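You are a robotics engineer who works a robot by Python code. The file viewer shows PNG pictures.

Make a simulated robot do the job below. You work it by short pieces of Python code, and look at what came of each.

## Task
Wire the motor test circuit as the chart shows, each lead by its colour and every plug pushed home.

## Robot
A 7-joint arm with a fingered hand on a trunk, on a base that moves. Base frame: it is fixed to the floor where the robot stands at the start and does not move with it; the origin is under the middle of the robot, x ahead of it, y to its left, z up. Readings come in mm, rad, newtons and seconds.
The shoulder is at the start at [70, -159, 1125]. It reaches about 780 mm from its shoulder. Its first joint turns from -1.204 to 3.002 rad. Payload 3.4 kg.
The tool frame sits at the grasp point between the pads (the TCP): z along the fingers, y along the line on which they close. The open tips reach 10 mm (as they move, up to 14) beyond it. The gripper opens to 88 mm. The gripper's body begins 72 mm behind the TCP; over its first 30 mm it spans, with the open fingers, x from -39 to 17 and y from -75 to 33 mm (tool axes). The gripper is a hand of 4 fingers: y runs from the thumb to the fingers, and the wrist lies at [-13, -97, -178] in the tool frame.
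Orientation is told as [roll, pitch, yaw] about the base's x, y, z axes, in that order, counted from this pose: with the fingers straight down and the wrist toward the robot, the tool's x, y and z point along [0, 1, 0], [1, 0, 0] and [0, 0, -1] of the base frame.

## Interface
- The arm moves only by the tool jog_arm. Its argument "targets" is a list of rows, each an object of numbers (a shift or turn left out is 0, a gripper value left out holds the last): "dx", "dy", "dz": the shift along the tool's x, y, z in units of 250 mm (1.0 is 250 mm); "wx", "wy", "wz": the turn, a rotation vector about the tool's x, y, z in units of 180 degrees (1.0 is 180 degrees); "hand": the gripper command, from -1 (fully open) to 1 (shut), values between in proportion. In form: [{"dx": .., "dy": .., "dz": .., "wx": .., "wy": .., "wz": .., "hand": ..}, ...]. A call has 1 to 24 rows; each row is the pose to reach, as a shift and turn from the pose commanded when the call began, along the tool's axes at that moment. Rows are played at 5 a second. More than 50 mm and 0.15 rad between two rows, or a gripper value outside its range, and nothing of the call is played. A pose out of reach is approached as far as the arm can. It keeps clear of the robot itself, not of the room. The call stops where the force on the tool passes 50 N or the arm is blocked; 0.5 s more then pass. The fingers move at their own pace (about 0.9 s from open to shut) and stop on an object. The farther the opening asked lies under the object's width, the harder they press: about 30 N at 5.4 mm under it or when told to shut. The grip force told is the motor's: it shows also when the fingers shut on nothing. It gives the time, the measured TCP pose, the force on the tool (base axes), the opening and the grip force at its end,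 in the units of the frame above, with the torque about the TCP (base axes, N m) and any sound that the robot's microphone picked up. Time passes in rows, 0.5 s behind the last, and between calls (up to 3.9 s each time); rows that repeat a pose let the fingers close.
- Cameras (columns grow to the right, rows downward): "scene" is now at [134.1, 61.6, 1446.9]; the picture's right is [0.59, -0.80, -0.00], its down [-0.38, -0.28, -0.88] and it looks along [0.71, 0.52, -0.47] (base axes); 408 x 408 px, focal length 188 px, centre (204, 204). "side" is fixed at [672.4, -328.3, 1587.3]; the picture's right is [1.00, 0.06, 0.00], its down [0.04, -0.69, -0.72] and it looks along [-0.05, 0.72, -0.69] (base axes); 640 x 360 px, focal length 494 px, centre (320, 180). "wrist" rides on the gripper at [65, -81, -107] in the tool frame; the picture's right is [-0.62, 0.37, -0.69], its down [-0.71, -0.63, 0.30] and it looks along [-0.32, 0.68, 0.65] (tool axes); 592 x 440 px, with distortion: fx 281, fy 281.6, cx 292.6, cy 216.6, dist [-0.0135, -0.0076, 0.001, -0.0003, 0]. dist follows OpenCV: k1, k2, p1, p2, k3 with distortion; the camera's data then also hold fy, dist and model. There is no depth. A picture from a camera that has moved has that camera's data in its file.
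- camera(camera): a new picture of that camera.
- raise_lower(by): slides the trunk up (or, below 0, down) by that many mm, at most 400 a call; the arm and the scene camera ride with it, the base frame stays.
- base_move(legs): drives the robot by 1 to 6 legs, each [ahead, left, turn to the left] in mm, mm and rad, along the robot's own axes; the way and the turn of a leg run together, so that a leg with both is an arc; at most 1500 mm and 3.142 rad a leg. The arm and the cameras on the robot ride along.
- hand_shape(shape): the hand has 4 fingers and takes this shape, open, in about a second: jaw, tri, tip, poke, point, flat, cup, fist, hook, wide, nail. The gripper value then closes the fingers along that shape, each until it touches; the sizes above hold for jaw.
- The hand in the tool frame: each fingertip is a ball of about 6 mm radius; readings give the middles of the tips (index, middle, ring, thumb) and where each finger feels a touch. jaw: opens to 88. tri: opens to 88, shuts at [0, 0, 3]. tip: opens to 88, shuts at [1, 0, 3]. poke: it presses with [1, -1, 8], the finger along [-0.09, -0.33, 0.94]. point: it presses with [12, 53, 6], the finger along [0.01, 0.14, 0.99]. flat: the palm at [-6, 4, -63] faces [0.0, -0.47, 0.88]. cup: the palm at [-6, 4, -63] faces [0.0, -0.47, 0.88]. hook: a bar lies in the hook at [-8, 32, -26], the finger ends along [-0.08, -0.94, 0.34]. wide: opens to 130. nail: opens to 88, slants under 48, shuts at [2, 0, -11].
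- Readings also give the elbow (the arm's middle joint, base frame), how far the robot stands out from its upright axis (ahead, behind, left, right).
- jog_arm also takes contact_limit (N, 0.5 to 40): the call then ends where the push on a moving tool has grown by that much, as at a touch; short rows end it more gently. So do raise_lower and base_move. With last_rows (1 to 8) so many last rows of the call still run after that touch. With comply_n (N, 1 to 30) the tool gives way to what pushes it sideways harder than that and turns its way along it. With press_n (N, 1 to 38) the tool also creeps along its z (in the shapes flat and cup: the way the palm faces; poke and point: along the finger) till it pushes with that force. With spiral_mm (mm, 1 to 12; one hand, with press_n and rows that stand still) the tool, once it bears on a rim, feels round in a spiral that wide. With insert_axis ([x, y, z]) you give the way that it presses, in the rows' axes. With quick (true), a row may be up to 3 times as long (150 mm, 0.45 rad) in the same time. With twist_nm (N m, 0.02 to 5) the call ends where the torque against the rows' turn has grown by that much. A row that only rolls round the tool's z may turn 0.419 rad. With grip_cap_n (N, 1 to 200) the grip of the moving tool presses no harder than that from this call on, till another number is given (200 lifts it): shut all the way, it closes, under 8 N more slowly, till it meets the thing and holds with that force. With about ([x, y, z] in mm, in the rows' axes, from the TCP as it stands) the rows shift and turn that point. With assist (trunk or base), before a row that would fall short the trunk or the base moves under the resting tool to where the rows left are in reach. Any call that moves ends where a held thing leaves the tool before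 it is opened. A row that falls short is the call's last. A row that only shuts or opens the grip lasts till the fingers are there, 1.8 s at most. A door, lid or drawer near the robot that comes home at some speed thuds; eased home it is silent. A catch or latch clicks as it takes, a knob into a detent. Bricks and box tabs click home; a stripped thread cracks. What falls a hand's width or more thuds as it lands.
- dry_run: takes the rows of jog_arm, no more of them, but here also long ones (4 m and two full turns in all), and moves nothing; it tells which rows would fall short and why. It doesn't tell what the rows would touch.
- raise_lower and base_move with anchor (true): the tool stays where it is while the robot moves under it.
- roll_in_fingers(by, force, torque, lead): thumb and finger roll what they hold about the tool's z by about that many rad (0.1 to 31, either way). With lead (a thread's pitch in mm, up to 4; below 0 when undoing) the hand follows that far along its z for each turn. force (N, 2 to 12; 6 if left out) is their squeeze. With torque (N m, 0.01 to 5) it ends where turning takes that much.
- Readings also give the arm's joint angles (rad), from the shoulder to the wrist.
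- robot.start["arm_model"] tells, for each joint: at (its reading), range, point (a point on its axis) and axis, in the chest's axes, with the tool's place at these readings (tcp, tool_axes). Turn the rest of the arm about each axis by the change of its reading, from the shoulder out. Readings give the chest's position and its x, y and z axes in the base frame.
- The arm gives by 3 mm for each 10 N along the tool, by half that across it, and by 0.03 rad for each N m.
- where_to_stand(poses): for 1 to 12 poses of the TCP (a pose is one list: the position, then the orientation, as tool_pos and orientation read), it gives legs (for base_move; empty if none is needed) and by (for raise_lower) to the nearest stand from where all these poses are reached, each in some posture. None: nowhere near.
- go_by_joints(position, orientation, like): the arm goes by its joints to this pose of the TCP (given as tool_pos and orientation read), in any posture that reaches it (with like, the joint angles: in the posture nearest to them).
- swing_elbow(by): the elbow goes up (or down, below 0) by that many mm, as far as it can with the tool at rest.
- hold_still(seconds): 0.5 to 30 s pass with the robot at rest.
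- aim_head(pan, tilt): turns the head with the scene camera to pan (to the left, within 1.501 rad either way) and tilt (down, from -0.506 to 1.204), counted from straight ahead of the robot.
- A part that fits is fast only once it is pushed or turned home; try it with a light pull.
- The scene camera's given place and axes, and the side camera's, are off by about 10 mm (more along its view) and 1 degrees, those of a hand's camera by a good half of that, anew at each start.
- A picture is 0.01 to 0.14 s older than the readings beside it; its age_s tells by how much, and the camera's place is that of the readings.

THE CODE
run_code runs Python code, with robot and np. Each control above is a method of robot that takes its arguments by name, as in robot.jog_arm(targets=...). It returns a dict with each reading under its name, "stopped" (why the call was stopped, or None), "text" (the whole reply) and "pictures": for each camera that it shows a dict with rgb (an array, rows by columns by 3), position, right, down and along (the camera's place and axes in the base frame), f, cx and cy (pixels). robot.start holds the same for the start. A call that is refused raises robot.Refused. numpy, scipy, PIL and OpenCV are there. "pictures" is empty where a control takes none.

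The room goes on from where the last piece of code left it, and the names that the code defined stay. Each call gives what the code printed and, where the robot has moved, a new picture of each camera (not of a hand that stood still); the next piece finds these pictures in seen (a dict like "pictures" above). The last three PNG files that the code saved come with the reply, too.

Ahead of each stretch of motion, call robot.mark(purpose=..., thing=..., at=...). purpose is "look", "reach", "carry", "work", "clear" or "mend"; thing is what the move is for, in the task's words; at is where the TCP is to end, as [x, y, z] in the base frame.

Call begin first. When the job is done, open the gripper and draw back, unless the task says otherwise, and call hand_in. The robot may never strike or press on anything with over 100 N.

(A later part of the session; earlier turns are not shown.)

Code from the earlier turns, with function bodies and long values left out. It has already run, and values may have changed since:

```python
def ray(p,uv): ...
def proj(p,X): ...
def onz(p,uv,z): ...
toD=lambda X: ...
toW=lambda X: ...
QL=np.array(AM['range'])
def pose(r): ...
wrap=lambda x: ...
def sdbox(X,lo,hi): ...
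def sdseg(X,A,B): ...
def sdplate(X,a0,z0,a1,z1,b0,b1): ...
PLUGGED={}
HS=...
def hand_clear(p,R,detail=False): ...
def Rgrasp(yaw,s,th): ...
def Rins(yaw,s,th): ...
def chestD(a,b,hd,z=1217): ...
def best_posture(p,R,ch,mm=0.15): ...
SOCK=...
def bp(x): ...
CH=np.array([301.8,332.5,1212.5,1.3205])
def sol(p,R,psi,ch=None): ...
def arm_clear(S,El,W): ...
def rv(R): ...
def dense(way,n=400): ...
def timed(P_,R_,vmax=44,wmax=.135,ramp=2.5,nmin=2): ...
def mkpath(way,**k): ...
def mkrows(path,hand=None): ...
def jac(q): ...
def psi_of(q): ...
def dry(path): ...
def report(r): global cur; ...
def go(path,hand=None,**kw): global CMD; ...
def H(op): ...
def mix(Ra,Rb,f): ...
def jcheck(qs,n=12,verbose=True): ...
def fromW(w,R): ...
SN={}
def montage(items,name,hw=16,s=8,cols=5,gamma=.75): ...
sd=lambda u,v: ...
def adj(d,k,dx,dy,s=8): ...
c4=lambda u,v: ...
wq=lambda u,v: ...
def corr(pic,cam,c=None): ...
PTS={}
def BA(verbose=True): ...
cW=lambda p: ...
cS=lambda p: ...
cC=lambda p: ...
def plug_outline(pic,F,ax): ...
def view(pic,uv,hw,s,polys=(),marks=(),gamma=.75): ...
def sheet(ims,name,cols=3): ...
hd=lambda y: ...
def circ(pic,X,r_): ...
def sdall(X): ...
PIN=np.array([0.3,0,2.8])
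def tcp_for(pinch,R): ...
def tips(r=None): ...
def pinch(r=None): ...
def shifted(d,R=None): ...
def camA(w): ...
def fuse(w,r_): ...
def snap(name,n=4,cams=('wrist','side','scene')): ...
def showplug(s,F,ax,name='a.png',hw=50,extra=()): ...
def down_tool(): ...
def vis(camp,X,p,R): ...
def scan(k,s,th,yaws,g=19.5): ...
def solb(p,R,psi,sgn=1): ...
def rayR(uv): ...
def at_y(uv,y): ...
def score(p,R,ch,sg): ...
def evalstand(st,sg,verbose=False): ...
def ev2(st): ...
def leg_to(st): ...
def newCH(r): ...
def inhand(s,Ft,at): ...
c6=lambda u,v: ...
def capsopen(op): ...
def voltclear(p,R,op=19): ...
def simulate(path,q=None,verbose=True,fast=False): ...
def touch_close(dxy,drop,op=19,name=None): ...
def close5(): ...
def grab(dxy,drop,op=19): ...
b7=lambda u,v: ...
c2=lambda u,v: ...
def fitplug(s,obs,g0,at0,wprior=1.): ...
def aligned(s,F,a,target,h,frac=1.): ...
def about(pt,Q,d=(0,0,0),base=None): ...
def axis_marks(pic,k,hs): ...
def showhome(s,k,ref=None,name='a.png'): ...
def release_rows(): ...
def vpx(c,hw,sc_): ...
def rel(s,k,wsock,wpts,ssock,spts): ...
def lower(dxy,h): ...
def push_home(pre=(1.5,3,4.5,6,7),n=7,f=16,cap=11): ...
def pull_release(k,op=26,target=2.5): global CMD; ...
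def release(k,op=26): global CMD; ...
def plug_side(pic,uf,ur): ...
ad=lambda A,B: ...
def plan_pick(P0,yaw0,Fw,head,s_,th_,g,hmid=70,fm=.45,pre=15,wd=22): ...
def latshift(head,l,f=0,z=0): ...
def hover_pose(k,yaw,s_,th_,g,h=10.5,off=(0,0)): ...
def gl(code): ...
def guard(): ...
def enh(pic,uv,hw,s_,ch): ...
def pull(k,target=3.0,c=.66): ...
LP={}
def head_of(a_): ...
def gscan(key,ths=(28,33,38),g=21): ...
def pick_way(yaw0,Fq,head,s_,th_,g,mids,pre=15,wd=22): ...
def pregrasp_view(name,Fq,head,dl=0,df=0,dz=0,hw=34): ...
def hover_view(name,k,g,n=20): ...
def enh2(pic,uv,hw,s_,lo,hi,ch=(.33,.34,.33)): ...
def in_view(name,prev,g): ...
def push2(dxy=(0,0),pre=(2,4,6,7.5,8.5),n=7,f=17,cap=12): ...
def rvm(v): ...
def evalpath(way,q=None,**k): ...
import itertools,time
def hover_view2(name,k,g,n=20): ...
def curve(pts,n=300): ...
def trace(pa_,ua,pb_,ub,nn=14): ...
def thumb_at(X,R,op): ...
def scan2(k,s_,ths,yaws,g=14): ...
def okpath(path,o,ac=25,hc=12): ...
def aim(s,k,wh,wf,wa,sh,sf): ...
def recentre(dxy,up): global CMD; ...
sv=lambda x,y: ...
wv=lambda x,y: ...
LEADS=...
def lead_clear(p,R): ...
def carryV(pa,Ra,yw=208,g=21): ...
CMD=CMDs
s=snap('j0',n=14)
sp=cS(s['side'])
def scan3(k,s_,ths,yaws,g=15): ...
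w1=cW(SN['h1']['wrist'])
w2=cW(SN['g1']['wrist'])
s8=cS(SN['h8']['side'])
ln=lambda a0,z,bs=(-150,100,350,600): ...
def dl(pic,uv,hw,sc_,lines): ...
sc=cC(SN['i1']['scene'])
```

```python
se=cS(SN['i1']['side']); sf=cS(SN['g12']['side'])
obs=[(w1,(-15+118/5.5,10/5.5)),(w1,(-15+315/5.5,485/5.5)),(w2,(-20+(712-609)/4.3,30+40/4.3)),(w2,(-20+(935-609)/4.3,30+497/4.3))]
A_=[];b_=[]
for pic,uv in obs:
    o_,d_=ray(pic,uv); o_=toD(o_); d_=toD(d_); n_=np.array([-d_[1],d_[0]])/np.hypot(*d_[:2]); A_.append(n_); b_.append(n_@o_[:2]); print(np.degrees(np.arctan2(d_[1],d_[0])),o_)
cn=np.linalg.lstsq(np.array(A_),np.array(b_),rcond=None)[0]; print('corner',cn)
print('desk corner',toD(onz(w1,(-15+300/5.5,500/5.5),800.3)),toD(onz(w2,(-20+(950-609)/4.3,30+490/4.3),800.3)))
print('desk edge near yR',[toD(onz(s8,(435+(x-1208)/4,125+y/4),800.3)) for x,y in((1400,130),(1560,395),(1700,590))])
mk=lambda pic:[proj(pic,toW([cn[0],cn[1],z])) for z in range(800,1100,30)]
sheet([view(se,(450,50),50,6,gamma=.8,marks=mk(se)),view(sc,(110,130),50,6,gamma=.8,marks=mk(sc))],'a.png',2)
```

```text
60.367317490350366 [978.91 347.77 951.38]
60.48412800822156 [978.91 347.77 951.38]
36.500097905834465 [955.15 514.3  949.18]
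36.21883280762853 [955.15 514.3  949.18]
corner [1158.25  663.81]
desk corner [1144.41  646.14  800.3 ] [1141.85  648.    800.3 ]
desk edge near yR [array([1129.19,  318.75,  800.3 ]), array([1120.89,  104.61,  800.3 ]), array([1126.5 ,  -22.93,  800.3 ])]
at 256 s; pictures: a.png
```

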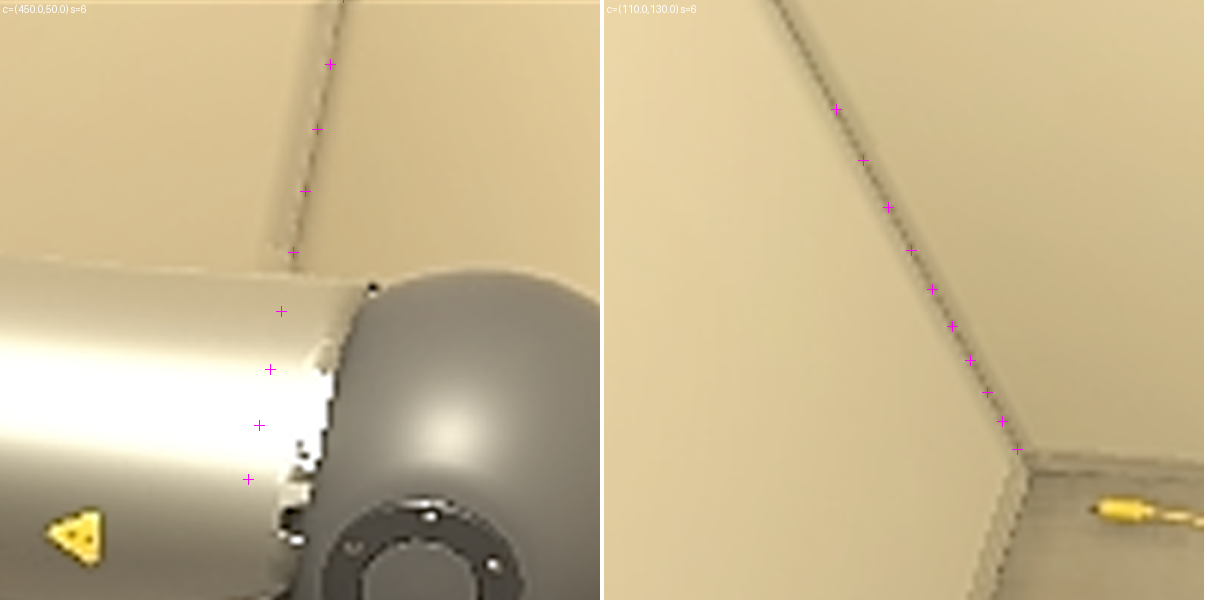

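```python
sx=SN['f2']; sp2=cS(sx['side']); p_,R_=pose(sx['r']); X=HS[:,:3]@R_.T+p_
print(np.round(HS[:12]))
sc2=cC(SN['g2']['scene']); p2,R2=pose(SN['g2']['r']); X2=HS[:,:3]@R2.T+p2; sp3=cS(SN['g2']['side'])
sheet([view(sp2,(485,255),40,8,gamma=.7,polys=[circ(sp2,x,r_) for x,r_ in zip(X[:14],HS[:14,3])]),view(sp3,(425,110),30,10.6,gamma=.7,polys=[circ(sp3,x,r_) for x,r_ in zip(X2[:14],HS[:14,3])])],'a.png',2)
```

```text
[[-22.   3. -32.   8.]
 [-24.  25. -31.  10.]
 [ -8.   9. -22.   8.]
 [ -8.  30. -26.   9.]
 [-26.  26. -52.   9.]
 [-28.  26. -72.  11.]
 [  8.  26. -72.  11.]
 [  5.  30. -35.   9.]
 [  3.  22. -16.   8.]
 [  0. -24. -18.   9.]
 [  0. -32. -40.  12.]
 [  0. -38. -65.  17.]]
at 256 s; pictures: a.png
```

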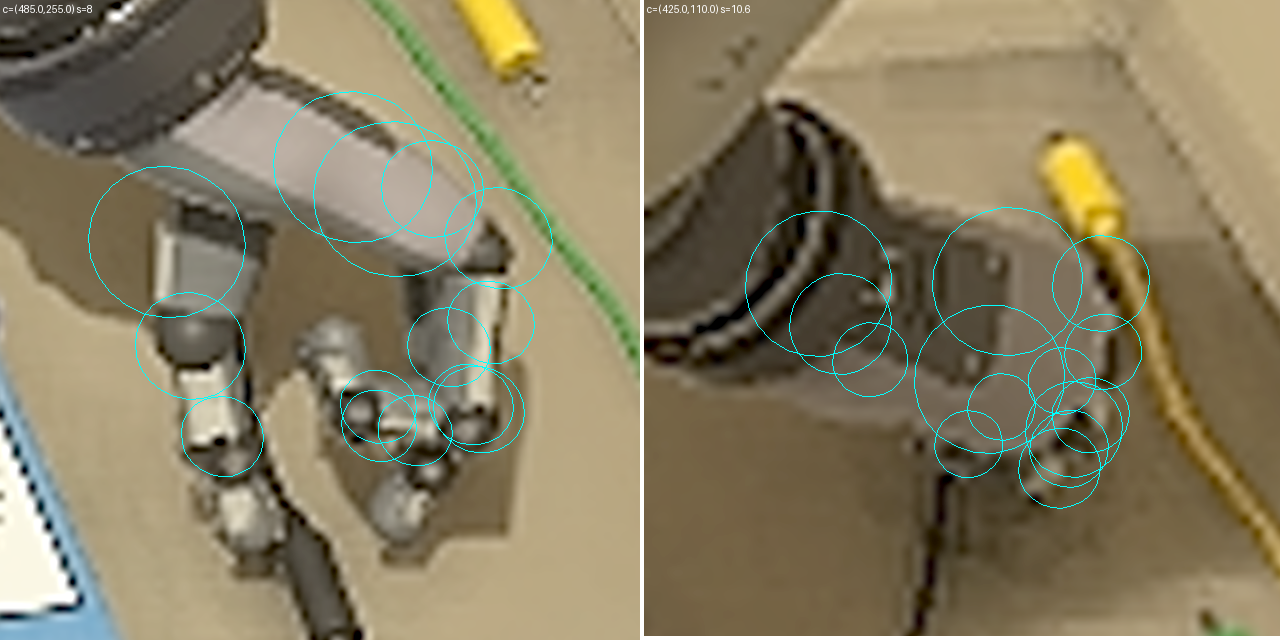

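```python
r=release('V+',op=22)
Fk,ak=LP['yR']; hk=-92.5
R=Rgrasp(hk,-1,34); p=tcp_for(Fk-hd(hk)*21.5+[0,0,1.2],R); pa,Ra=CMD
way=[(pa+hd(40)*24+[0,0,22],Ra),(toW([915,90,925]),mix(Ra,R,.3)),(toW([1030,122,900]),mix(Ra,R,.88)),(p+toW([-4,0,42]),R),(p+[0,0,15],R)]
def carryP(pa,Ra,yw=200,g=21):
    pH,RH=hover_pose('P+',yw,-1,34,g,h=11)
    return [(pa+toW([-3,0,25]),Ra),(toW([1035,185,895]),mix(Ra,RH,.2)),(toW([945,280,915]),mix(Ra,RH,.7)),(pH-hd(yw)*34+[0,0,12],RH),(pH,RH)]
path=mkpath(way); o=simulate(path); dry(path)
for (p_,R_),x in zip(path[::2],o[::2]): print(np.round(toD(p_)),round(x[3]),hand_clear(p_,R_,True),lead_clear(p_,R_)['blue'])
CMDs=CMD; CMD=(p,R); p2=mkpath(carryP(p,R),vmax=40,wmax=.125); o2=simulate(p2,q=o[-1][0]); CMD=CMDs
```

```text
stopped None | tcpD [824.34  25.68 865.3 ] | err [-1.34 -0.79 -4.77] [ 0.02 -0.18 -0.06] | F [ 0.11 -0.75 -0.3 ] M [0.02, 0.02, -0.01] | open 23.3 0.0 | q [ 1.52  0.3  -0.66  1.37 -2.52  1.62  0.71] psi -48 trunk 1205
    mean force: [0.03, 0.45, -1.05]
    fingertips: [[0.3, 16.7, 3.2], [-7.0, -2.7, -40.4], [-20.3, -6.4, -46.8], [0.0, -18.7, 2.5]]
    joints allow a turn about the tool's z of: [2.269, -2.094]
0 [829.  30. 871.] [ 1.54  0.29 -0.66  1.37 -2.52  1.64  0.72] psi-47 h17 a62 e0 (-88, 128)
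4 [891.  77. 919.] [ 1.81  0.18 -0.77  1.53 -2.33  1.56  0.95] psi-43 h55 a52 e0 (-104, 128)
8 [930.  96. 925.] [ 2.    0.04 -0.83  1.8  -2.02  1.23  1.08] psi-43 h82 a86 e0 (-104, 128)
12 [969. 109. 918.] [ 2.12 -0.11 -0.76  2.03 -1.6   0.79  1.1 ] psi-40 h102 a122 e0 (-100, 128)
16 [1018.  120.  904.] [ 2.1  -0.25 -0.58  2.08 -0.7   0.35  0.73] psi-38 h70 a122 e0 (-92, 128)
20 [1091.  130.  834.] [ 1.72 -0.31 -0.58  1.64  1.16  0.22 -0.63] psi-42 h11 a86 e0 (-80, 128)
21 [1092.  130.  825.] [ 1.69 -0.31 -0.59  1.62  1.17  0.23 -0.63] psi-43 h10 a82 e0 (-76, 128)
rows 22 min hand 10 min arm 49 qm 0.09 maxerr 0.2
dry: would fall short: row 19 (row 19: the arm would meet the robot's body; short by 8.0 mm and 0.035 rad; another posture of the arm reaches the last pose; with assist the robot looks for a place from which the rows are in reach)
[829.  30. 871.] 62 {'boxes': (17, 1), 'plugV-': (36, 9), 'plugS-': (42, 3), 'plugV+': (17, 9)} -7
[867.  60. 905.] 50 {} 32
[891.  77. 919.] 52 {} 62
[910.  88. 925.] 67 {} 81
[930.  96. 925.] 86 {} 95
[949. 103. 923.] 107 {} 107
[969. 109. 918.] 122 {} 117
[992. 114. 912.] 123 {} 128
[1018.  120.  904.] 122 {} 141
[1057.  126.  886.] 114 {'wall': (42, 5)} 157
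[1091.  130.  834.] 86 {'desk': (37, 8), 'wall': (11, 7)} 168
0 [1091.  130.  818.] [ 1.67 -0.3  -0.59  1.6   1.18  0.23 -0.63] psi-43 h11 a79 e0 (-76, 128)
4 [1043.  176.  891.] [ 2.17 -0.07 -0.29  1.94  0.62  0.19 -0.66] psi-17 h48 a123 e0 (-88, 128)
8 [1004.  223.  906.] [ 2.31  0.21 -0.16  1.92  0.36 -0.15 -0.87] psi1 h73 a106 e0 (-96, 128)
12 [965. 267. 914.] [ 2.24  0.38 -0.01  1.75  0.25 -0.59 -1.05] psi13 h75 a72 e0 (-96, 128)
16 [927. 287. 914.] [ 2.02  0.47  0.16  1.51  0.21 -1.04 -1.25] psi21 h43 a40 e0 (-92, 128)
20 [860. 298. 898.] [ 1.77  0.44  0.32  1.4   0.18 -1.34 -1.45] psi26 h46 a59 e0 (-80, 119)
22 [832. 287. 887.] [ 1.78  0.47  0.3   1.53  0.17 -1.24 -1.48] psi26 h28 a87 e0 (-76, 128)
rows 23 min hand 11 min arm 33 qm 0.1 maxerr 0.2
at 257 s; pictures: scene, wrist, side
```

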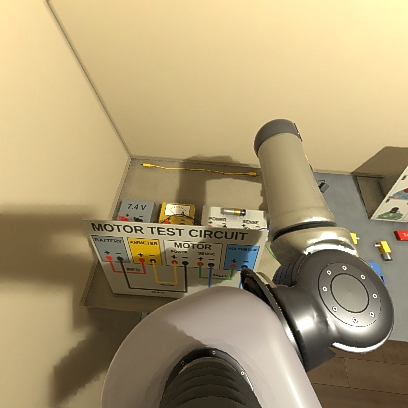

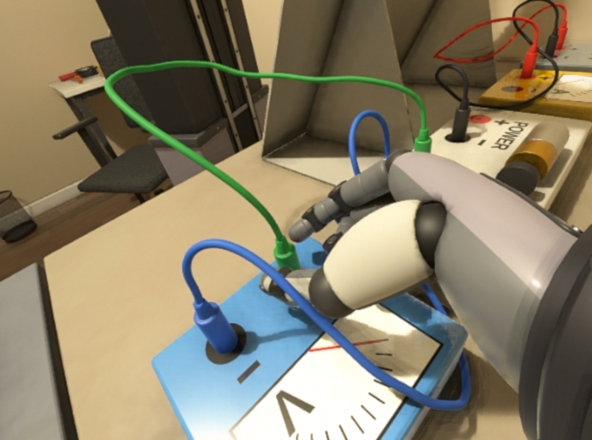

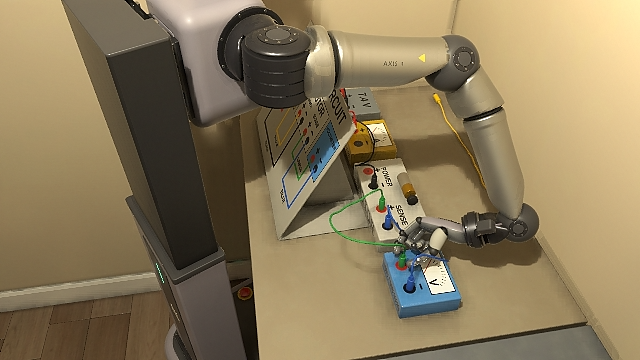

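```python
CMDs=CMD; res=[]
def variant(way,v,ws=(0,.5,1,0,0)):
    return [(x[0],rvm(toW(v)*k_)@x[1]) for x,k_ in zip(way,ws)]
for v in itertools.product((-.3,-.15,0,.15,.3),(-.25,0,.25),(-.2,0,.2)):
    CMD=CMDs; wy=variant(way,v); path,o,hc,ac,qm,er=evalpath(wy)
    res.append((round(float(qm),2),v,len(path),round(o[-1][1]),round(hc),round(ac),round(float(er),1),np.round(o[-1][0],2),round(float(max(np.abs(np.diff([x[0] for x in o],axis=0)).max(1))),2)))
CMD=CMDs
for x in sorted(res,key=lambda x:-x[0])[:14]: print(x)
```

```text
(0.15, (-0.15, 0.25, 0.2), 23, -9, 10, 42, 0.3, array([ 1.85,  0.09, -0.17,  1.61, -2.01, -0.61,  2.1 ]), 0.28)
(0.15, (0, 0.25, 0), 23, -16, 10, 44, 0.2, array([ 1.83,  0.01, -0.25,  1.61, -1.98, -0.54,  2.16]), 0.35)
(0.15, (0.15, 0.25, -0.2), 24, -23, 10, 46, 0.3, array([ 1.8 , -0.08, -0.34,  1.61, -1.95, -0.45,  2.23]), 0.3)
(0.14, (-0.3, 0, 0), 24, -17, 10, 47, 0.2, array([ 1.83, -0.  , -0.26,  1.61, -1.98, -0.53,  2.17]), 0.19)
(0.14, (-0.15, -0.25, 0.2), 25, -38, 10, 50, 0.3, array([ 1.73, -0.25, -0.52,  1.62,  1.2 ,  0.29, -0.73]), 0.36)
(0.14, (0, -0.25, 0.2), 24, -38, 10, 51, 0.2, array([ 1.72, -0.25, -0.52,  1.61,  1.2 ,  0.28, -0.72]), 0.47)
(0.13, (-0.3, -0.25, 0.2), 26, -36, 10, 49, 0.3, array([ 1.74, -0.23, -0.49,  1.62,  1.2 ,  0.31, -0.76]), 0.36)
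(0.13, (-0.15, -0.25, 0), 24, -39, 10, 50, 0.3, array([ 1.72, -0.26, -0.54,  1.62,  1.19,  0.27, -0.7 ]), 0.3)
(0.13, (0, -0.25, 0), 24, -39, 10, 51, 0.2, array([ 1.72, -0.27, -0.54,  1.61,  1.19,  0.27, -0.7 ]), 0.48)
(0.13, (0.15, -0.25, 0.2), 24, -39, 10, 51, 0.2, array([ 1.72, -0.26, -0.54,  1.61,  1.19,  0.27, -0.7 ]), 0.53)
(0.12, (0.15, -0.25, 0), 24, -40, 10, 51, 0.3, array([ 1.71, -0.28, -0.55,  1.61,  1.19,  0.26, -0.68]), 0.58)
(0.12, (0.3, -0.25, 0.2), 24, -40, 10, 51, 0.3, array([ 1.71, -0.27, -0.55,  1.62,  1.19,  0.26, -0.69]), 0.55)
(0.11, (-0.3, -0.25, 0), 25, -27, 10, 49, 0.2, array([ 1.79, -0.12, -0.38,  1.62,  1.2 ,  0.41, -0.87]), 0.41)
(0.11, (-0.15, -0.25, -0.2), 25, -38, 10, 50, 0.2, array([ 1.72, -0.25, -0.52,  1.62,  1.19,  0.28, -0.72]), 0.38)
at 257 s; pictures: none, as the robot has not moved
```

```python
CMDs=CMD
for v in((-.3,0,0),(-.3,.12,0),(-.15,.25,.2),(-.3,-.25,0),(-.35,-.2,-.1),(-.4,-.15,-.2)):
    CMD=CMDs; wy=variant(way,v); path,o,hc,ac,qm,er=evalpath(wy)
    qs=np.array([x[0] for x in o]); mg=np.minimum(qs-QL[:,0],QL[:,1]-qs).min(0)
    print(v,len(path),'psi',round(o[-1][1]),np.round(o[-1][0],2),'marg',np.round(mg,2),'step',np.abs(np.diff(qs,axis=0)).max().round(2)); 
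    if len(path)<=24: dry(path)
    CMD=(p,R)
    for yw in(185,200):
        p2,o2,hc2,ac2,qm2,er2=evalpath(carryP(p,R,yw),q=o[-1][0],vmax=40,wmax=.125); qs=np.array([x[0] for x in o2])
        print('    ',yw,len(p2),'psi',round(o2[-1][1]),np.round(o2[-1][0],2),'arm',round(ac2),'qm',round(float(qm2),2),'err',round(float(er2),1),'step',np.abs(np.diff(qs,axis=0)).max().round(2))
CMD=CMDs
```

```text
(-0.3, 0, 0) 24 psi -17 [ 1.83 -0.   -0.26  1.61 -1.98 -0.53  2.17] marg [0.78 0.14 1.72 0.43 0.33 0.33 0.83] step 0.19
dry: every row is in reach
     185 22 psi 13 [ 1.86  0.43  0.07  1.64 -2.61  1.17  1.48] arm 49 qm 0.25 err 0.3 step 0.14
     200 23 psi 4 [ 1.83  0.21  0.01  1.53 -2.62  1.32  1.41] arm 33 qm 0.24 err 0.3 step 0.14
(-0.3, 0.12, 0) 24 psi -38 [ 1.72 -0.26 -0.53  1.62 -1.95 -0.28  2.43] marg [0.86 0.   1.71 0.56 0.   0.32 0.08] step 0.71
dry: would fall short: row 16, 18, 19, 20, 21, 22 (row 16: the arm would meet the robot's body; short by 5.0 mm and 0.07 rad; another posture of the arm reaches the last pose; with assist the robot looks for a place from which the rows are in reach)
     185 22 psi 16 [ 1.86  0.47  0.11  1.64 -2.67  1.15  1.52] arm 49 qm 0.15 err 0.3 step 0.22
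     200 23 psi 8 [ 1.82  0.25  0.05  1.53 -2.68  1.31  1.45] arm 33 qm 0.15 err 0.2 step 0.21
(-0.15, 0.25, 0.2) 23 psi -9 [ 1.85  0.09 -0.17  1.61 -2.01 -0.61  2.1 ] marg [0.82 0.15 1.72 0.61 0.33 0.33 0.9 ] step 0.28
dry: every row is in reach
     185 22 psi 11 [ 1.86  0.4   0.04  1.64 -2.57  1.18  1.46] arm 49 qm 0.28 err 0.3 step 0.14
     200 23 psi 2 [ 1.83  0.18 -0.02  1.53 -2.59  1.34  1.39] arm 33 qm 0.27 err 0.2 step 0.14
(-0.3, -0.25, 0) 25 psi -27 [ 1.79 -0.12 -0.38  1.62  1.2   0.41 -0.87] marg [0.72 0.11 1.74 0.16 0.33 0.33 1.99] step 0.41
     185 22 psi 25 [ 1.84  0.58  0.22  1.64  0.33 -1.1  -1.51] arm 49 qm 0.28 err 0.4 step 0.17
     200 23 psi 18 [ 1.81  0.38  0.19  1.53  0.3  -1.26 -1.58] arm 33 qm 0.28 err 0.3 step 0.15
(-0.35, -0.2, -0.1) 26 psi -20 [ 1.82 -0.04 -0.29  1.62  1.18  0.49 -0.94] marg [0.72 0.09 1.73 0.25 0.33 0.33 1.91] step 0.7
     185 22 psi 21 [ 1.85  0.53  0.18  1.64  0.39 -1.12 -1.56] arm 49 qm 0.36 err 0.3 step 0.15
     200 23 psi 14 [ 1.82  0.33  0.13  1.53  0.37 -1.28 -1.63] arm 33 qm 0.36 err 0.3 step 0.14
(-0.4, -0.15, -0.2) 26 psi -22 [ 1.81 -0.06 -0.31  1.61 -1.96 -0.47  2.22] marg [0.74 0.13 1.72 0.35 0.33 0.32 0.78] step 0.19
     185 22 psi 14 [ 1.86  0.44  0.08  1.64 -2.63  1.16  1.49] arm 49 qm 0.23 err 0.3 step 0.15
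     200 23 psi 5 [ 1.83  0.22  0.03  1.53 -2.64  1.32  1.42] arm 33 qm 0.22 err 0.3 step 0.14
at 257 s; pictures: scene, wrist, side
```

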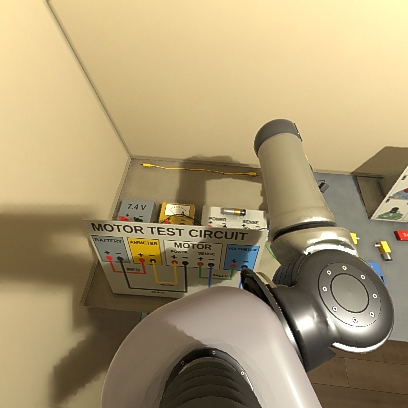

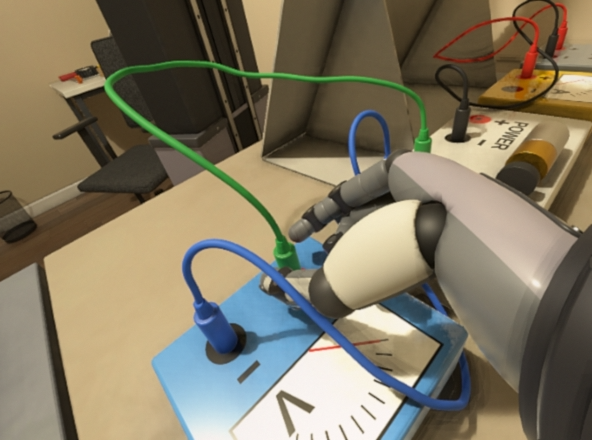

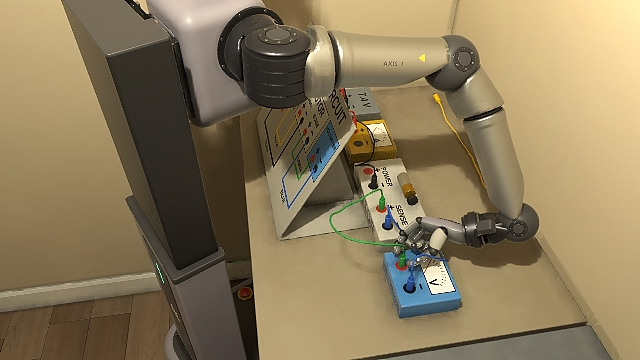

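```python
CMDs=CMD; res=[]
for v in itertools.product((-.45,-.3,-.15,0),(.15,.3,.45),(0,.2,.4)):
  for ws in((0,.5,1,0,0),(0,1,1,0,0),(0,1,.5,0,0)):
    CMD=CMDs; wy=variant(way,v,ws); path,o,hc,ac,qm,er=evalpath(wy); qs=np.array([x[0] for x in o])
    res.append((round(float(qs[:,1].min()),2),v,ws,len(path),round(o[-1][1]),round(hc),round(ac),round(float(qm),2),np.round(o[-1][0],2),round(float(np.abs(np.diff(qs,axis=0)).max()),2)))
CMD=CMDs
for x in sorted([x for x in res if x[3]<=25 and x[-1]<.3 and x[7]>.15],key=lambda x:-x[0])[:14]: print(x)
```

```text
(-0.24, (-0.3, 0.15, 0.4), (0, 1, 0.5, 0, 0), 25, 10, 10, 40, 0.16, array([ 1.86,  0.34,  0.06,  1.61, -2.12, -0.82,  1.93]), 0.28)
at 257 s; pictures: none, as the robot has not moved
```

```python
for x in sorted(res,key=lambda x:-x[0])[:25]: print(x)
print(bp(best_posture(p,R,CH)), [(ps,solb(p,R,ps,1),solb(p,R,ps,-1)) for ps in(-20,0,20,40)])
```

```text
(-0.23, (-0.3, 0.15, 0.4), (0, 0.5, 1, 0, 0), 25, 17, 10, 44, 0.18, array([ 1.85,  0.43,  0.14,  1.61, -2.16, -0.89,  1.87]), 0.38)
(-0.23, (-0.15, 0.3, 0.4), (0, 1, 1, 0, 0), 25, 8, 10, 22, 0.17, array([ 1.86,  0.31,  0.03,  1.61, -2.1 , -0.79,  1.95]), 0.35)
(-0.23, (-0.15, 0.45, 0.4), (0, 1, 0.5, 0, 0), 25, 1, 1, -2, 0.17, array([ 1.86,  0.23, -0.05,  1.61, -2.07, -0.73,  2.  ]), 0.39)
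(-0.24, (-0.3, 0.15, 0.4), (0, 1, 0.5, 0, 0), 25, 10, 10, 40, 0.16, array([ 1.86,  0.34,  0.06,  1.61, -2.12, -0.82,  1.93]), 0.28)
(-0.24, (0, 0.45, 0), (0, 1, 0.5, 0, 0), 24, -16, 9, 6, 0.16, array([ 1.83,  0.01, -0.25,  1.61, -1.98, -0.53,  2.16]), 0.33)
(-0.25, (-0.3, 0.15, 0.2), (0, 1, 0.5, 0, 0), 24, 0, 10, 40, 0.15, array([ 1.86,  0.22, -0.06,  1.61, -2.06, -0.72,  2.01]), 0.27)
(-0.25, (-0.3, 0.3, 0.4), (0, 1, 0.5, 0, 0), 25, -3, 10, 27, 0.15, array([ 1.86,  0.18, -0.09,  1.61, -2.04, -0.68,  2.04]), 0.22)
(-0.25, (-0.15, 0.3, 0), (0, 1, 0.5, 0, 0), 23, -11, 10, 27, 0.15, array([ 1.84,  0.07, -0.19,  1.61, -2.  , -0.59,  2.11]), 0.32)
(-0.25, (-0.15, 0.45, 0.2), (0, 1, 0.5, 0, 0), 24, -8, 1, -2, 0.15, array([ 1.85,  0.11, -0.15,  1.61, -2.01, -0.62,  2.09]), 0.35)
(-0.25, (-0.15, 0.45, 0.4), (0, 1, 1, 0, 0), 25, -11, 0, -3, 0.15, array([ 1.84,  0.07, -0.19,  1.61, -2.  , -0.59,  2.11]), 0.21)
(-0.25, (0, 0.45, 0.2), (0, 1, 1, 0, 0), 24, -14, -8, -11, 0.16, array([ 1.84,  0.03, -0.22,  1.61, -1.99, -0.56,  2.14]), 0.33)
(-0.26, (-0.45, 0.15, 0.4), (0, 0.5, 1, 0, 0), 26, -10, 10, 44, 0.14, array([ 1.85,  0.08, -0.18,  1.61, -2.  , -0.6 ,  2.11]), 0.18)
(-0.26, (-0.3, 0.15, 0), (0, 1, 0.5, 0, 0), 24, -17, 10, 41, 0.14, array([ 1.83,  0.  , -0.25,  1.61, -1.98, -0.53,  2.17]), 0.22)
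(-0.26, (-0.3, 0.15, 0.4), (0, 1, 1, 0, 0), 26, 1, 10, 40, 0.14, array([ 1.86,  0.22, -0.05,  1.61, -2.06, -0.72,  2.01]), 0.19)
(-0.26, (-0.3, 0.3, 0.2), (0, 1, 0.5, 0, 0), 24, -15, 10, 24, 0.14, array([ 1.83,  0.01, -0.24,  1.61, -1.98, -0.54,  2.16]), 0.21)
(-0.26, (-0.3, 0.3, 0.4), (0, 0.5, 1, 0, 0), 24, -14, 10, 39, 0.14, array([ 1.84,  0.03, -0.23,  1.61, -1.99, -0.56,  2.14]), 0.17)
(-0.26, (-0.3, 0.45, 0.4), (0, 1, 0.5, 0, 0), 26, -13, 9, 6, 0.14, array([ 1.84,  0.05, -0.21,  1.61, -1.99, -0.57,  2.13]), 0.19)
(-0.26, (-0.15, 0.3, 0.2), (0, 0.5, 1, 0, 0), 23, -20, 10, 41, 0.14, array([ 1.82, -0.04, -0.29,  1.61, -1.96, -0.49,  2.2 ]), 0.18)
(-0.26, (-0.15, 0.3, 0.2), (0, 1, 1, 0, 0), 24, -19, 10, 21, 0.14, array([ 1.82, -0.03, -0.29,  1.61, -1.97, -0.5 ,  2.19]), 0.17)
(-0.26, (-0.15, 0.45, 0.4), (0, 0.5, 1, 0, 0), 24, -14, 10, 30, 0.15, array([ 1.83,  0.03, -0.23,  1.61, -1.99, -0.55,  2.15]), 0.2)
(-0.26, (0, 0.3, 0), (0, 0.5, 1, 0, 0), 23, -24, 10, 43, 0.14, array([ 1.8 , -0.09, -0.34,  1.61, -1.95, -0.44,  2.24]), 0.25)
(-0.26, (0, 0.3, 0), (0, 1, 1, 0, 0), 23, -22, 10, 27, 0.14, array([ 1.81, -0.07, -0.32,  1.61, -1.96, -0.46,  2.22]), 0.26)
(-0.26, (0, 0.45, 0.2), (0, 0.5, 1, 0, 0), 23, -19, 10, 32, 0.14, array([ 1.82, -0.02, -0.28,  1.61, -1.97, -0.5 ,  2.19]), 0.28)
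(-0.27, (-0.45, 0.15, 0.4), (0, 1, 0.5, 0, 0), 26, -16, 10, 41, 0.13, array([ 1.83,  0.01, -0.25,  1.61, -1.98, -0.53,  2.16]), 0.15)
(-0.27, (-0.45, 0.3, 0.4), (0, 1, 0.5, 0, 0), 26, -29, 10, 31, 0.13, array([ 1.78, -0.15, -0.41,  1.61, -1.94, -0.39,  2.3 ]), 0.14)
c92 psi-4 d445 rng(-36, 112) [(-20, array([ 1.77, -0.03, -0.29,  1.57,  1.18,  0.5 , -0.94]), array([ 1.77, -0.03, -0.29,  1.57, -1.96, -0.5 ,  2.21])), (0, array([ 1.81,  0.21, -0.05,  1.57,  1.08,  0.72, -1.12]), array([ 1.81,  0.21, -0.05,  1.57, -2.06, -0.72,  2.03])), (20, array([ 1.79,  0.46,  0.2 ,  1.57,  0.94,  0.92, -1.29]), array([ 1.79,  0.46,  0.2 ,  1.57, -2.2 , -0.92,  1.85])), (40, array([ 1.69,  0.7 ,  0.5 ,  1.57,  0.79,  1.11, -1.48]), array([ 1.69,  0.7 ,  0.5 ,  1.57, -2.35, -1.11,  1.67]))]
at 257 s; pictures: none, as the robot has not moved
```

```python
for v in((-.3,.15,.1),(-.3,.2,.25),(-.27,.12,.2)):
    dry(mkpath(variant(way,v,(0,1,.5,0,0))))
wy=variant(way,(-.3,.15,.2),(0,1,.5,0,0)); path=mkpath(wy); o=simulate(path); dry(path)
print([(round(x[2]),round(x[3])) for x in o]); print([min(lead_clear(*x).values()) for x in path])
if okpath(path,o,hc=8):
    robot.mark(purpose='reach',thing='yellow plug',at=[round(x) for x in wy[-1][0]])
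    n=len(path); r=go(path,hand=[H(22)]*6+[H(20.5)]*(n-6))
    s=snap('k1',n=16); pregrasp_view('k1',Fk,hk)
```

```text
dry: every row is in reach
dry: every row is in reach
dry: every row is in reach
0 [829.  30. 871.] [ 1.54  0.29 -0.66  1.37 -2.52  1.64  0.72] psi-47 h17 a62 e0 (-88, 128)
4 [889.  76. 919.] [ 1.75  0.06 -0.78  1.49 -2.41  1.55  1.03] psi-47 h43 a40 e0 (-100, 128)
8 [927.  95. 925.] [ 1.87 -0.16 -0.83  1.67 -2.3   1.22  1.34] psi-50 h54 a52 e0 (-100, 128)
12 [965. 107. 920.] [ 2.06 -0.25 -0.68  1.87 -2.22  0.69  1.58] psi-42 h91 a90 e0 (-96, 128)
16 [1006.  117.  908.] [ 2.23 -0.06 -0.38  2.01 -1.89 -0.04  1.47] psi-20 h75 a125 e0 (-92, 128)
20 [1063.  127.  882.] [ 2.11  0.21 -0.11  1.87 -2.09 -0.66  1.92] psi1 h36 a118 e0 (-84, 128)
23 [1092.  130.  825.] [ 1.86  0.22 -0.06  1.61 -2.06 -0.72  2.01] psi0 h10 a98 e0 (-76, 128)
rows 24 min hand 10 min arm 40 qm 0.15 maxerr 0.3
dry: every row is in reach
[(17, 62), (32, 64), (48, 47), (45, 42), (43, 40), (43, 40), (45, 43), (49, 46), (54, 52), (62, 59), (71, 68), (81, 78), (91, 90), (95, 101), (88, 111), (82, 121), (75, 125), (68, 124), (60, 123), (50, 121), (36, 118), (17, 104), (11, 99), (10, 98)]
[-7, 1, 32, 51, 64, 73, 82, 92, 101, 110, 117, 122, 126, 129, 133, 136, 132, 124, 120, 124, 138, 157, 154, 151]
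stopped None | tcpD [1093.07  130.68  824.9 ] | err [ 1.34  0.38 -0.09] [-0.21 -0.05 -0.19] | F [-0.03 -0.51  0.6 ] M [0.03, 0.01, -0.01] | open 19.0 0.1 | q [ 1.86  0.21 -0.06  1.61 -2.05 -0.72  2.  ] psi 0 trunk 1205
    fingertips: [[0.1, 16.4, 4.9], [-8.0, -2.6, -40.2], [-20.3, -6.4, -46.8], [-0.3, -16.5, 1.9]]
    joints allow a turn about the tool's z of: [1.571, -2.269]
pinch rel: along -20.7 left 1.3 up 16.1
at 262 s; pictures: scene, wrist, side, a.png
```

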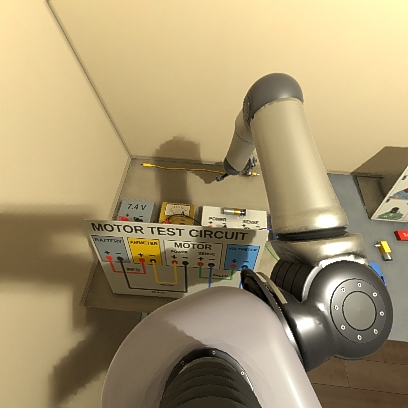

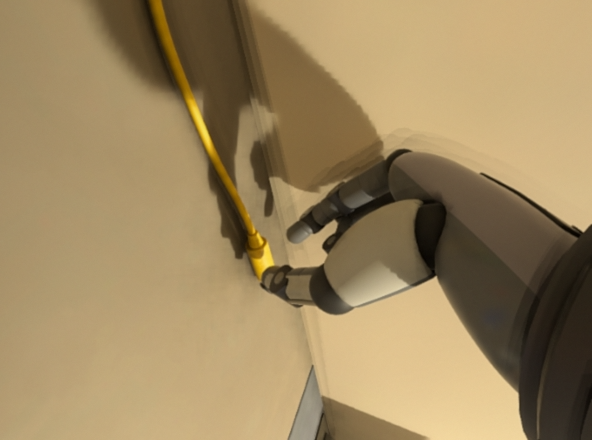

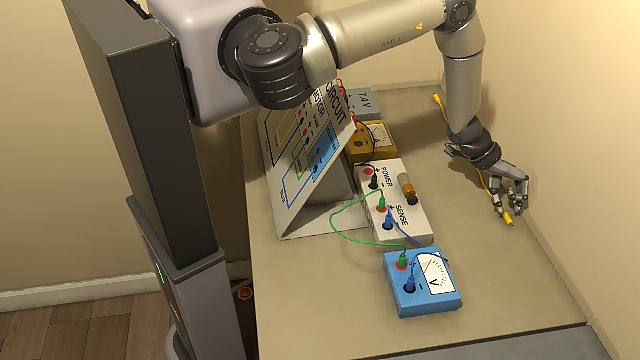

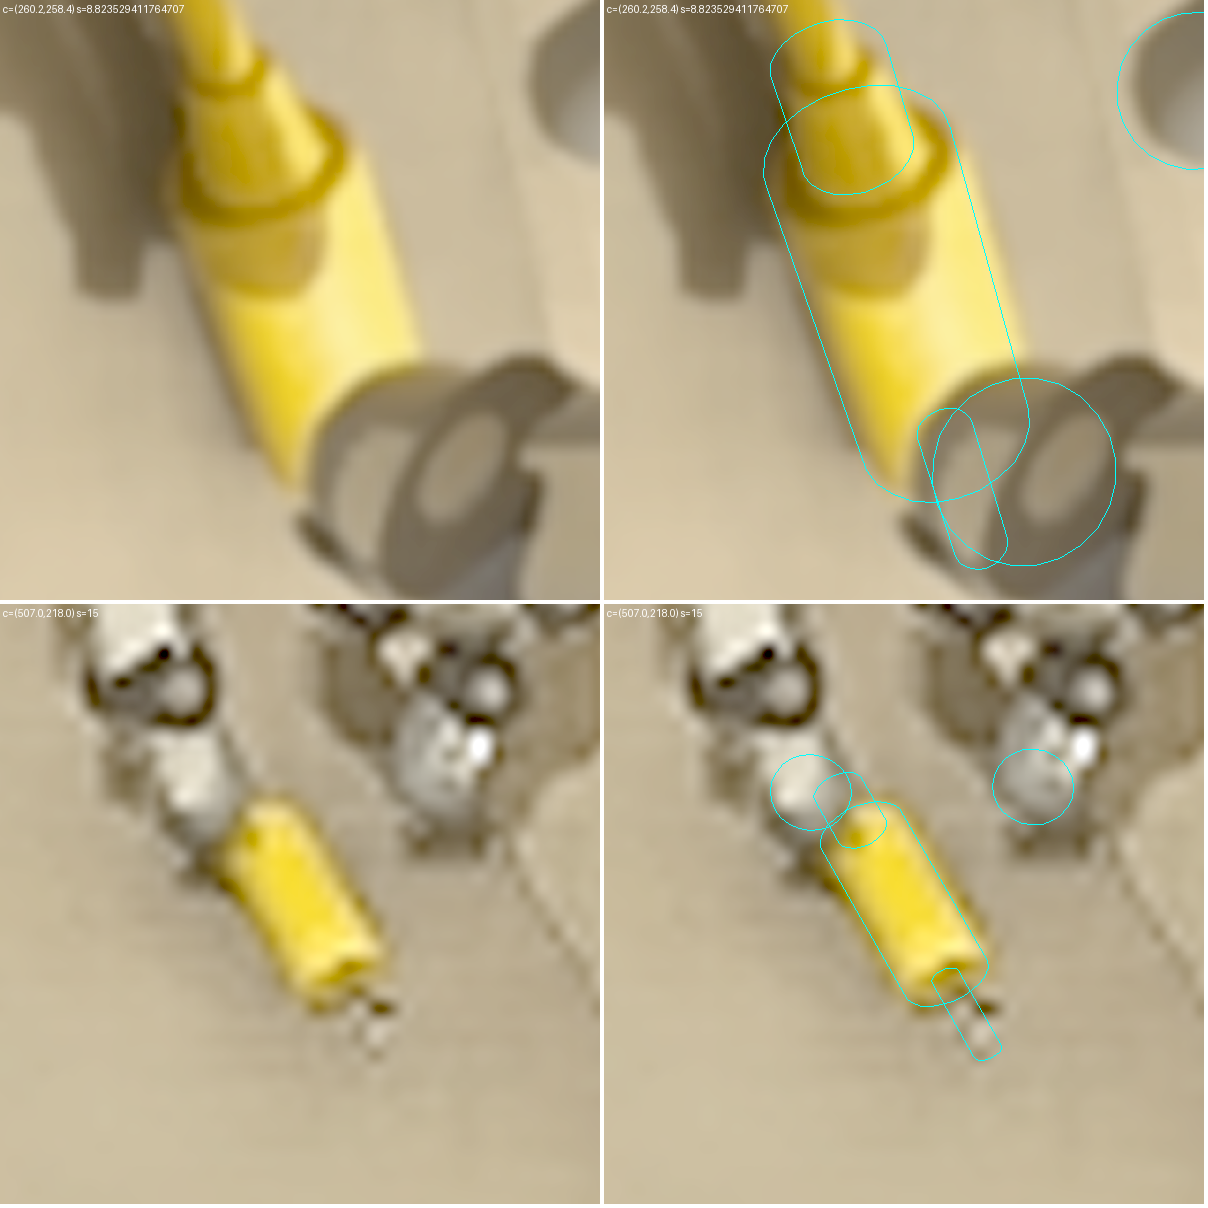

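```python
def grab2(dxy,drop,Q,op=21):
    d=toW([dxy[0],dxy[1],0]); n=max(1,int(np.ceil(drop/6))); pc=CMD[0]+CMD[1]@PIN; rvq=rv(Q); path=[]
    for i in range(n):
        f_=min(1,(i+1)/n*1.4); path.append(about(pc,rvm(rvq*f_),d*f_+[0,0,-drop*(i+1)/n]))
    path+=[path[-1]]*7
    r=go(path,hand=[H(op)]*(n+3)+[1]*4,press_n=3.5,insert_axis=down_tool(),grip_cap_n=5); print(toD(tips())[[0,3]]); return r
Q=rvm(hd(hk)*np.radians(3)); 
if (Q@CMD[1]@np.array([0,-1.,0]))[2]>0: Q=Q.T
d=toD(latshift(hk,-0.3,0.2))
robot.mark(purpose='reach',thing='yellow plug',at=[round(x) for x in CMD[0]+toW([d[0],d[1],-15])])
r=grab2(d[:2],14.5,Q,op=20.5)
th=np.radians(34); Ft=np.array([0.6,0,3.2]); at=np.array([-np.cos(th),0,np.sin(th)])
s=snap('k2',n=12); w=cW(s['wrist']); F,ax=inhand(s,Ft+21.5*at,at); print(toD(F),toD(ax),toD(Fk)); showplug(s,F,ax,hw=42)
```

```text
stopped None | tcpD [1092.59  131.22  809.4 ] | err [0. 0. 0.] [0. 0. 0.] | F [0.59 0.67 2.6 ] M [-0.04, -0.01, -0.02] | open 5.1 4.9 | q [ 1.8   0.2  -0.05  1.59 -2.12 -0.77  2.12] psi 0 trunk 1205
    mean force: [-0.56, 0.78, 4.15]
    fingertips: [[1.7, 9.7, 3.8], [-6.7, -3.4, -45.0], [-20.6, -5.8, -50.6], [-2.7, -11.4, 3.1]]
    touch: [[1.4, 6.3, 4.0], -, -, [-0.7, -7.9, 4.7]]
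    joints allow a turn about the tool's z of: [1.571, -2.269]
[[1102.46  130.03  805.84]
 [1081.09  127.8   807.72]]
[1091.07  107.7   805.99] [-0.05 -1.    0.  ] [1090.74  107.51  806.3 ]
at 265 s; pictures: scene, wrist, side, a.png
```

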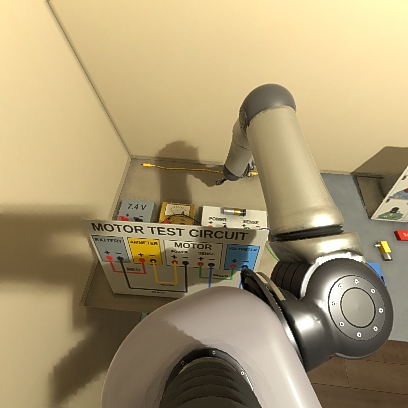

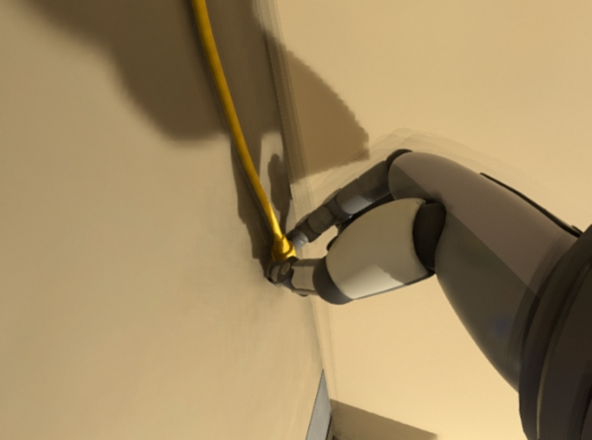

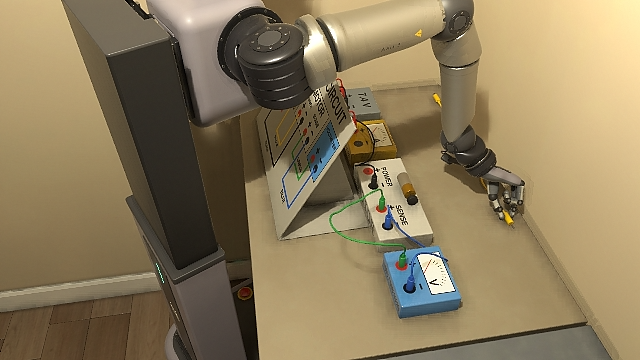

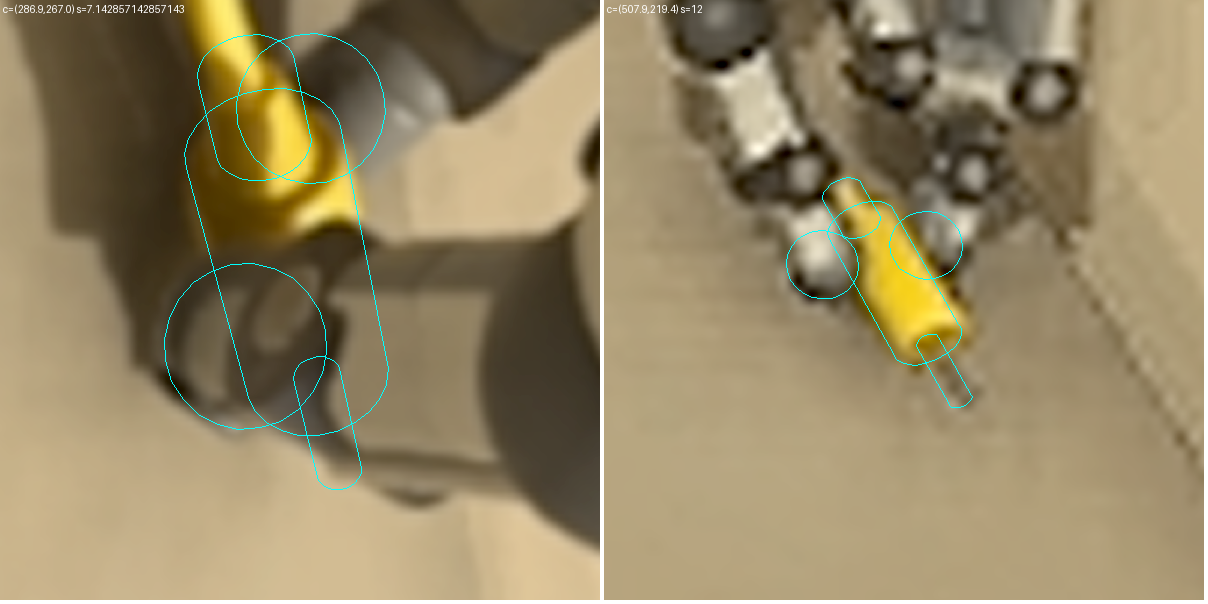

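```python
guard(); pa,Ra=CMD
way=carryP(pa,Ra,197,21.5); pH,RH=way[-1]
path=mkpath(way,vmax=40,wmax=.125); o=simulate(path); dry(path)
for (p_,R_),x in zip(path[::2],o[::2]): print(np.round(toD(p_+R_@(Ft+35*at))),round(x[3]),hand_clear(p_,R_,True),lead_clear(p_,R_)['black'])
def hv(name,k,g):
    s=snap(name,n=24); w=cW(s['wrist']); sp=cS(s['side']); F,ax=inhand(s,Ft+g*at,at)
    print('apex',toD(F+13.5*ax-PTS[k]),'w',proj(w,PTS[k]),proj(w,F+13.5*ax),'s',proj(sp,PTS[k]))
    cs=np.round((proj(sp,PTS[k])+proj(sp,F-ax*10))/2)
    sheet([view(w,(296,292),14,21,gamma=.6,marks=[proj(w,PTS[k]),proj(w,F+13.5*ax)]),view(w,(288,268),42,7,gamma=.6,polys=plug_outline(w,F,ax)),view(sp,cs,14,21,gamma=.7),view(sp,cs,14,21,gamma=.7,polys=plug_outline(sp,F,ax),marks=[proj(sp,PTS[k])])],'a.png',2); return s,w,sp
if okpath(path,o,ac=22,hc=9):
    robot.mark(purpose='carry',thing='yellow plug to motor POWER + socket',at=[round(x) for x in pH])
    r=go(path,hand=1,grip_cap_n=5); s,w,sp=hv('k3','P+',21.5)
```

```text
0 [1092.  131.  817.] [ 1.82  0.2  -0.05  1.61 -2.12 -0.77  2.11] psi-0 h11 a90 e0 (-76, 128)
4 [1046.  174.  889.] [ 2.22  0.24 -0.08  1.96 -2.21 -0.51  1.96] psi5 h50 a122 e0 (-88, 128)
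8 [1007.  219.  905.] [ 2.32  0.2  -0.17  1.97 -2.21  0.04  1.76] psi1 h73 a118 e0 (-96, 128)
12 [971. 263. 913.] [ 2.26  0.17 -0.19  1.82 -2.36  0.57  1.74] psi-2 h88 a85 e0 (-96, 128)
16 [934. 284. 915.] [ 2.09  0.23 -0.12  1.6  -2.5   1.02  1.65] psi0 h54 a51 e0 (-92, 128)
20 [889. 295. 906.] [ 1.85  0.22 -0.03  1.37 -2.57  1.41  1.52] psi2 h42 a39 e0 (-84, 124)
23 [832. 286. 888.] [ 1.83  0.22 -0.01  1.55 -2.58  1.31  1.4 ] psi3 h27 a89 e0 (-76, 128)
rows 24 min hand 11 min arm 36 qm 0.28 maxerr 0.2
dry: every row is in reach
[1090.   95.  814.] 90 {'desk': (21, 9), 'wall': (11, 7)} 138
[1074.  109.  860.] 113 {'wall': (30, 3)} 143
[1051.  139.  880.] 122 {} 134
[1034.  163.  885.] 125 {} 142
[1018.  189.  886.] 118 {} 156
[1001.  217.  887.] 103 {} 152
[982. 242. 886.] 85 {} 141
[963. 261. 884.] 67 {} 130
[942. 273. 881.] 51 {} 117
[920. 283. 876.] 38 {'wall': (41, 20)} 100
[888. 293. 869.] 39 {'wall': (42, 20)} 76
[836. 288. 854.] 82 {'boxes': (38, 1), 'motor': (41, 10), 'plugP-': (34, 9)} 38
stopped None | tcpD [830.9 285.8 888.7] | err [-1.23 -0.6   1.1 ] [0.01 0.16 0.09] | F [ 0.43 -0.32  0.1 ] M [0.0, -0.02, -0.01] | open 4.7 2.8 | q [ 1.82  0.13 -0.1   1.55 -2.47  1.36  1.32] psi -4 trunk 1209
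    fingertips: [[1.7, 9.7, 3.8], [-6.7, -3.4, -45.0], [-21.0, -4.2, -50.9], [-1.9, -11.8, 3.0]]
    touch: [[1.3, 4.9, 3.0], -, -, [-0.7, -6.8, 4.7]]
    joints allow a turn about the tool's z of: [1.222, -1.222]
apex [-1.36 -1.21 11.24] w [297.58 300.7 ] [292.49 290.94] s [367.53 170.73]
at 270 s; pictures: scene, wrist, side, a.png
```

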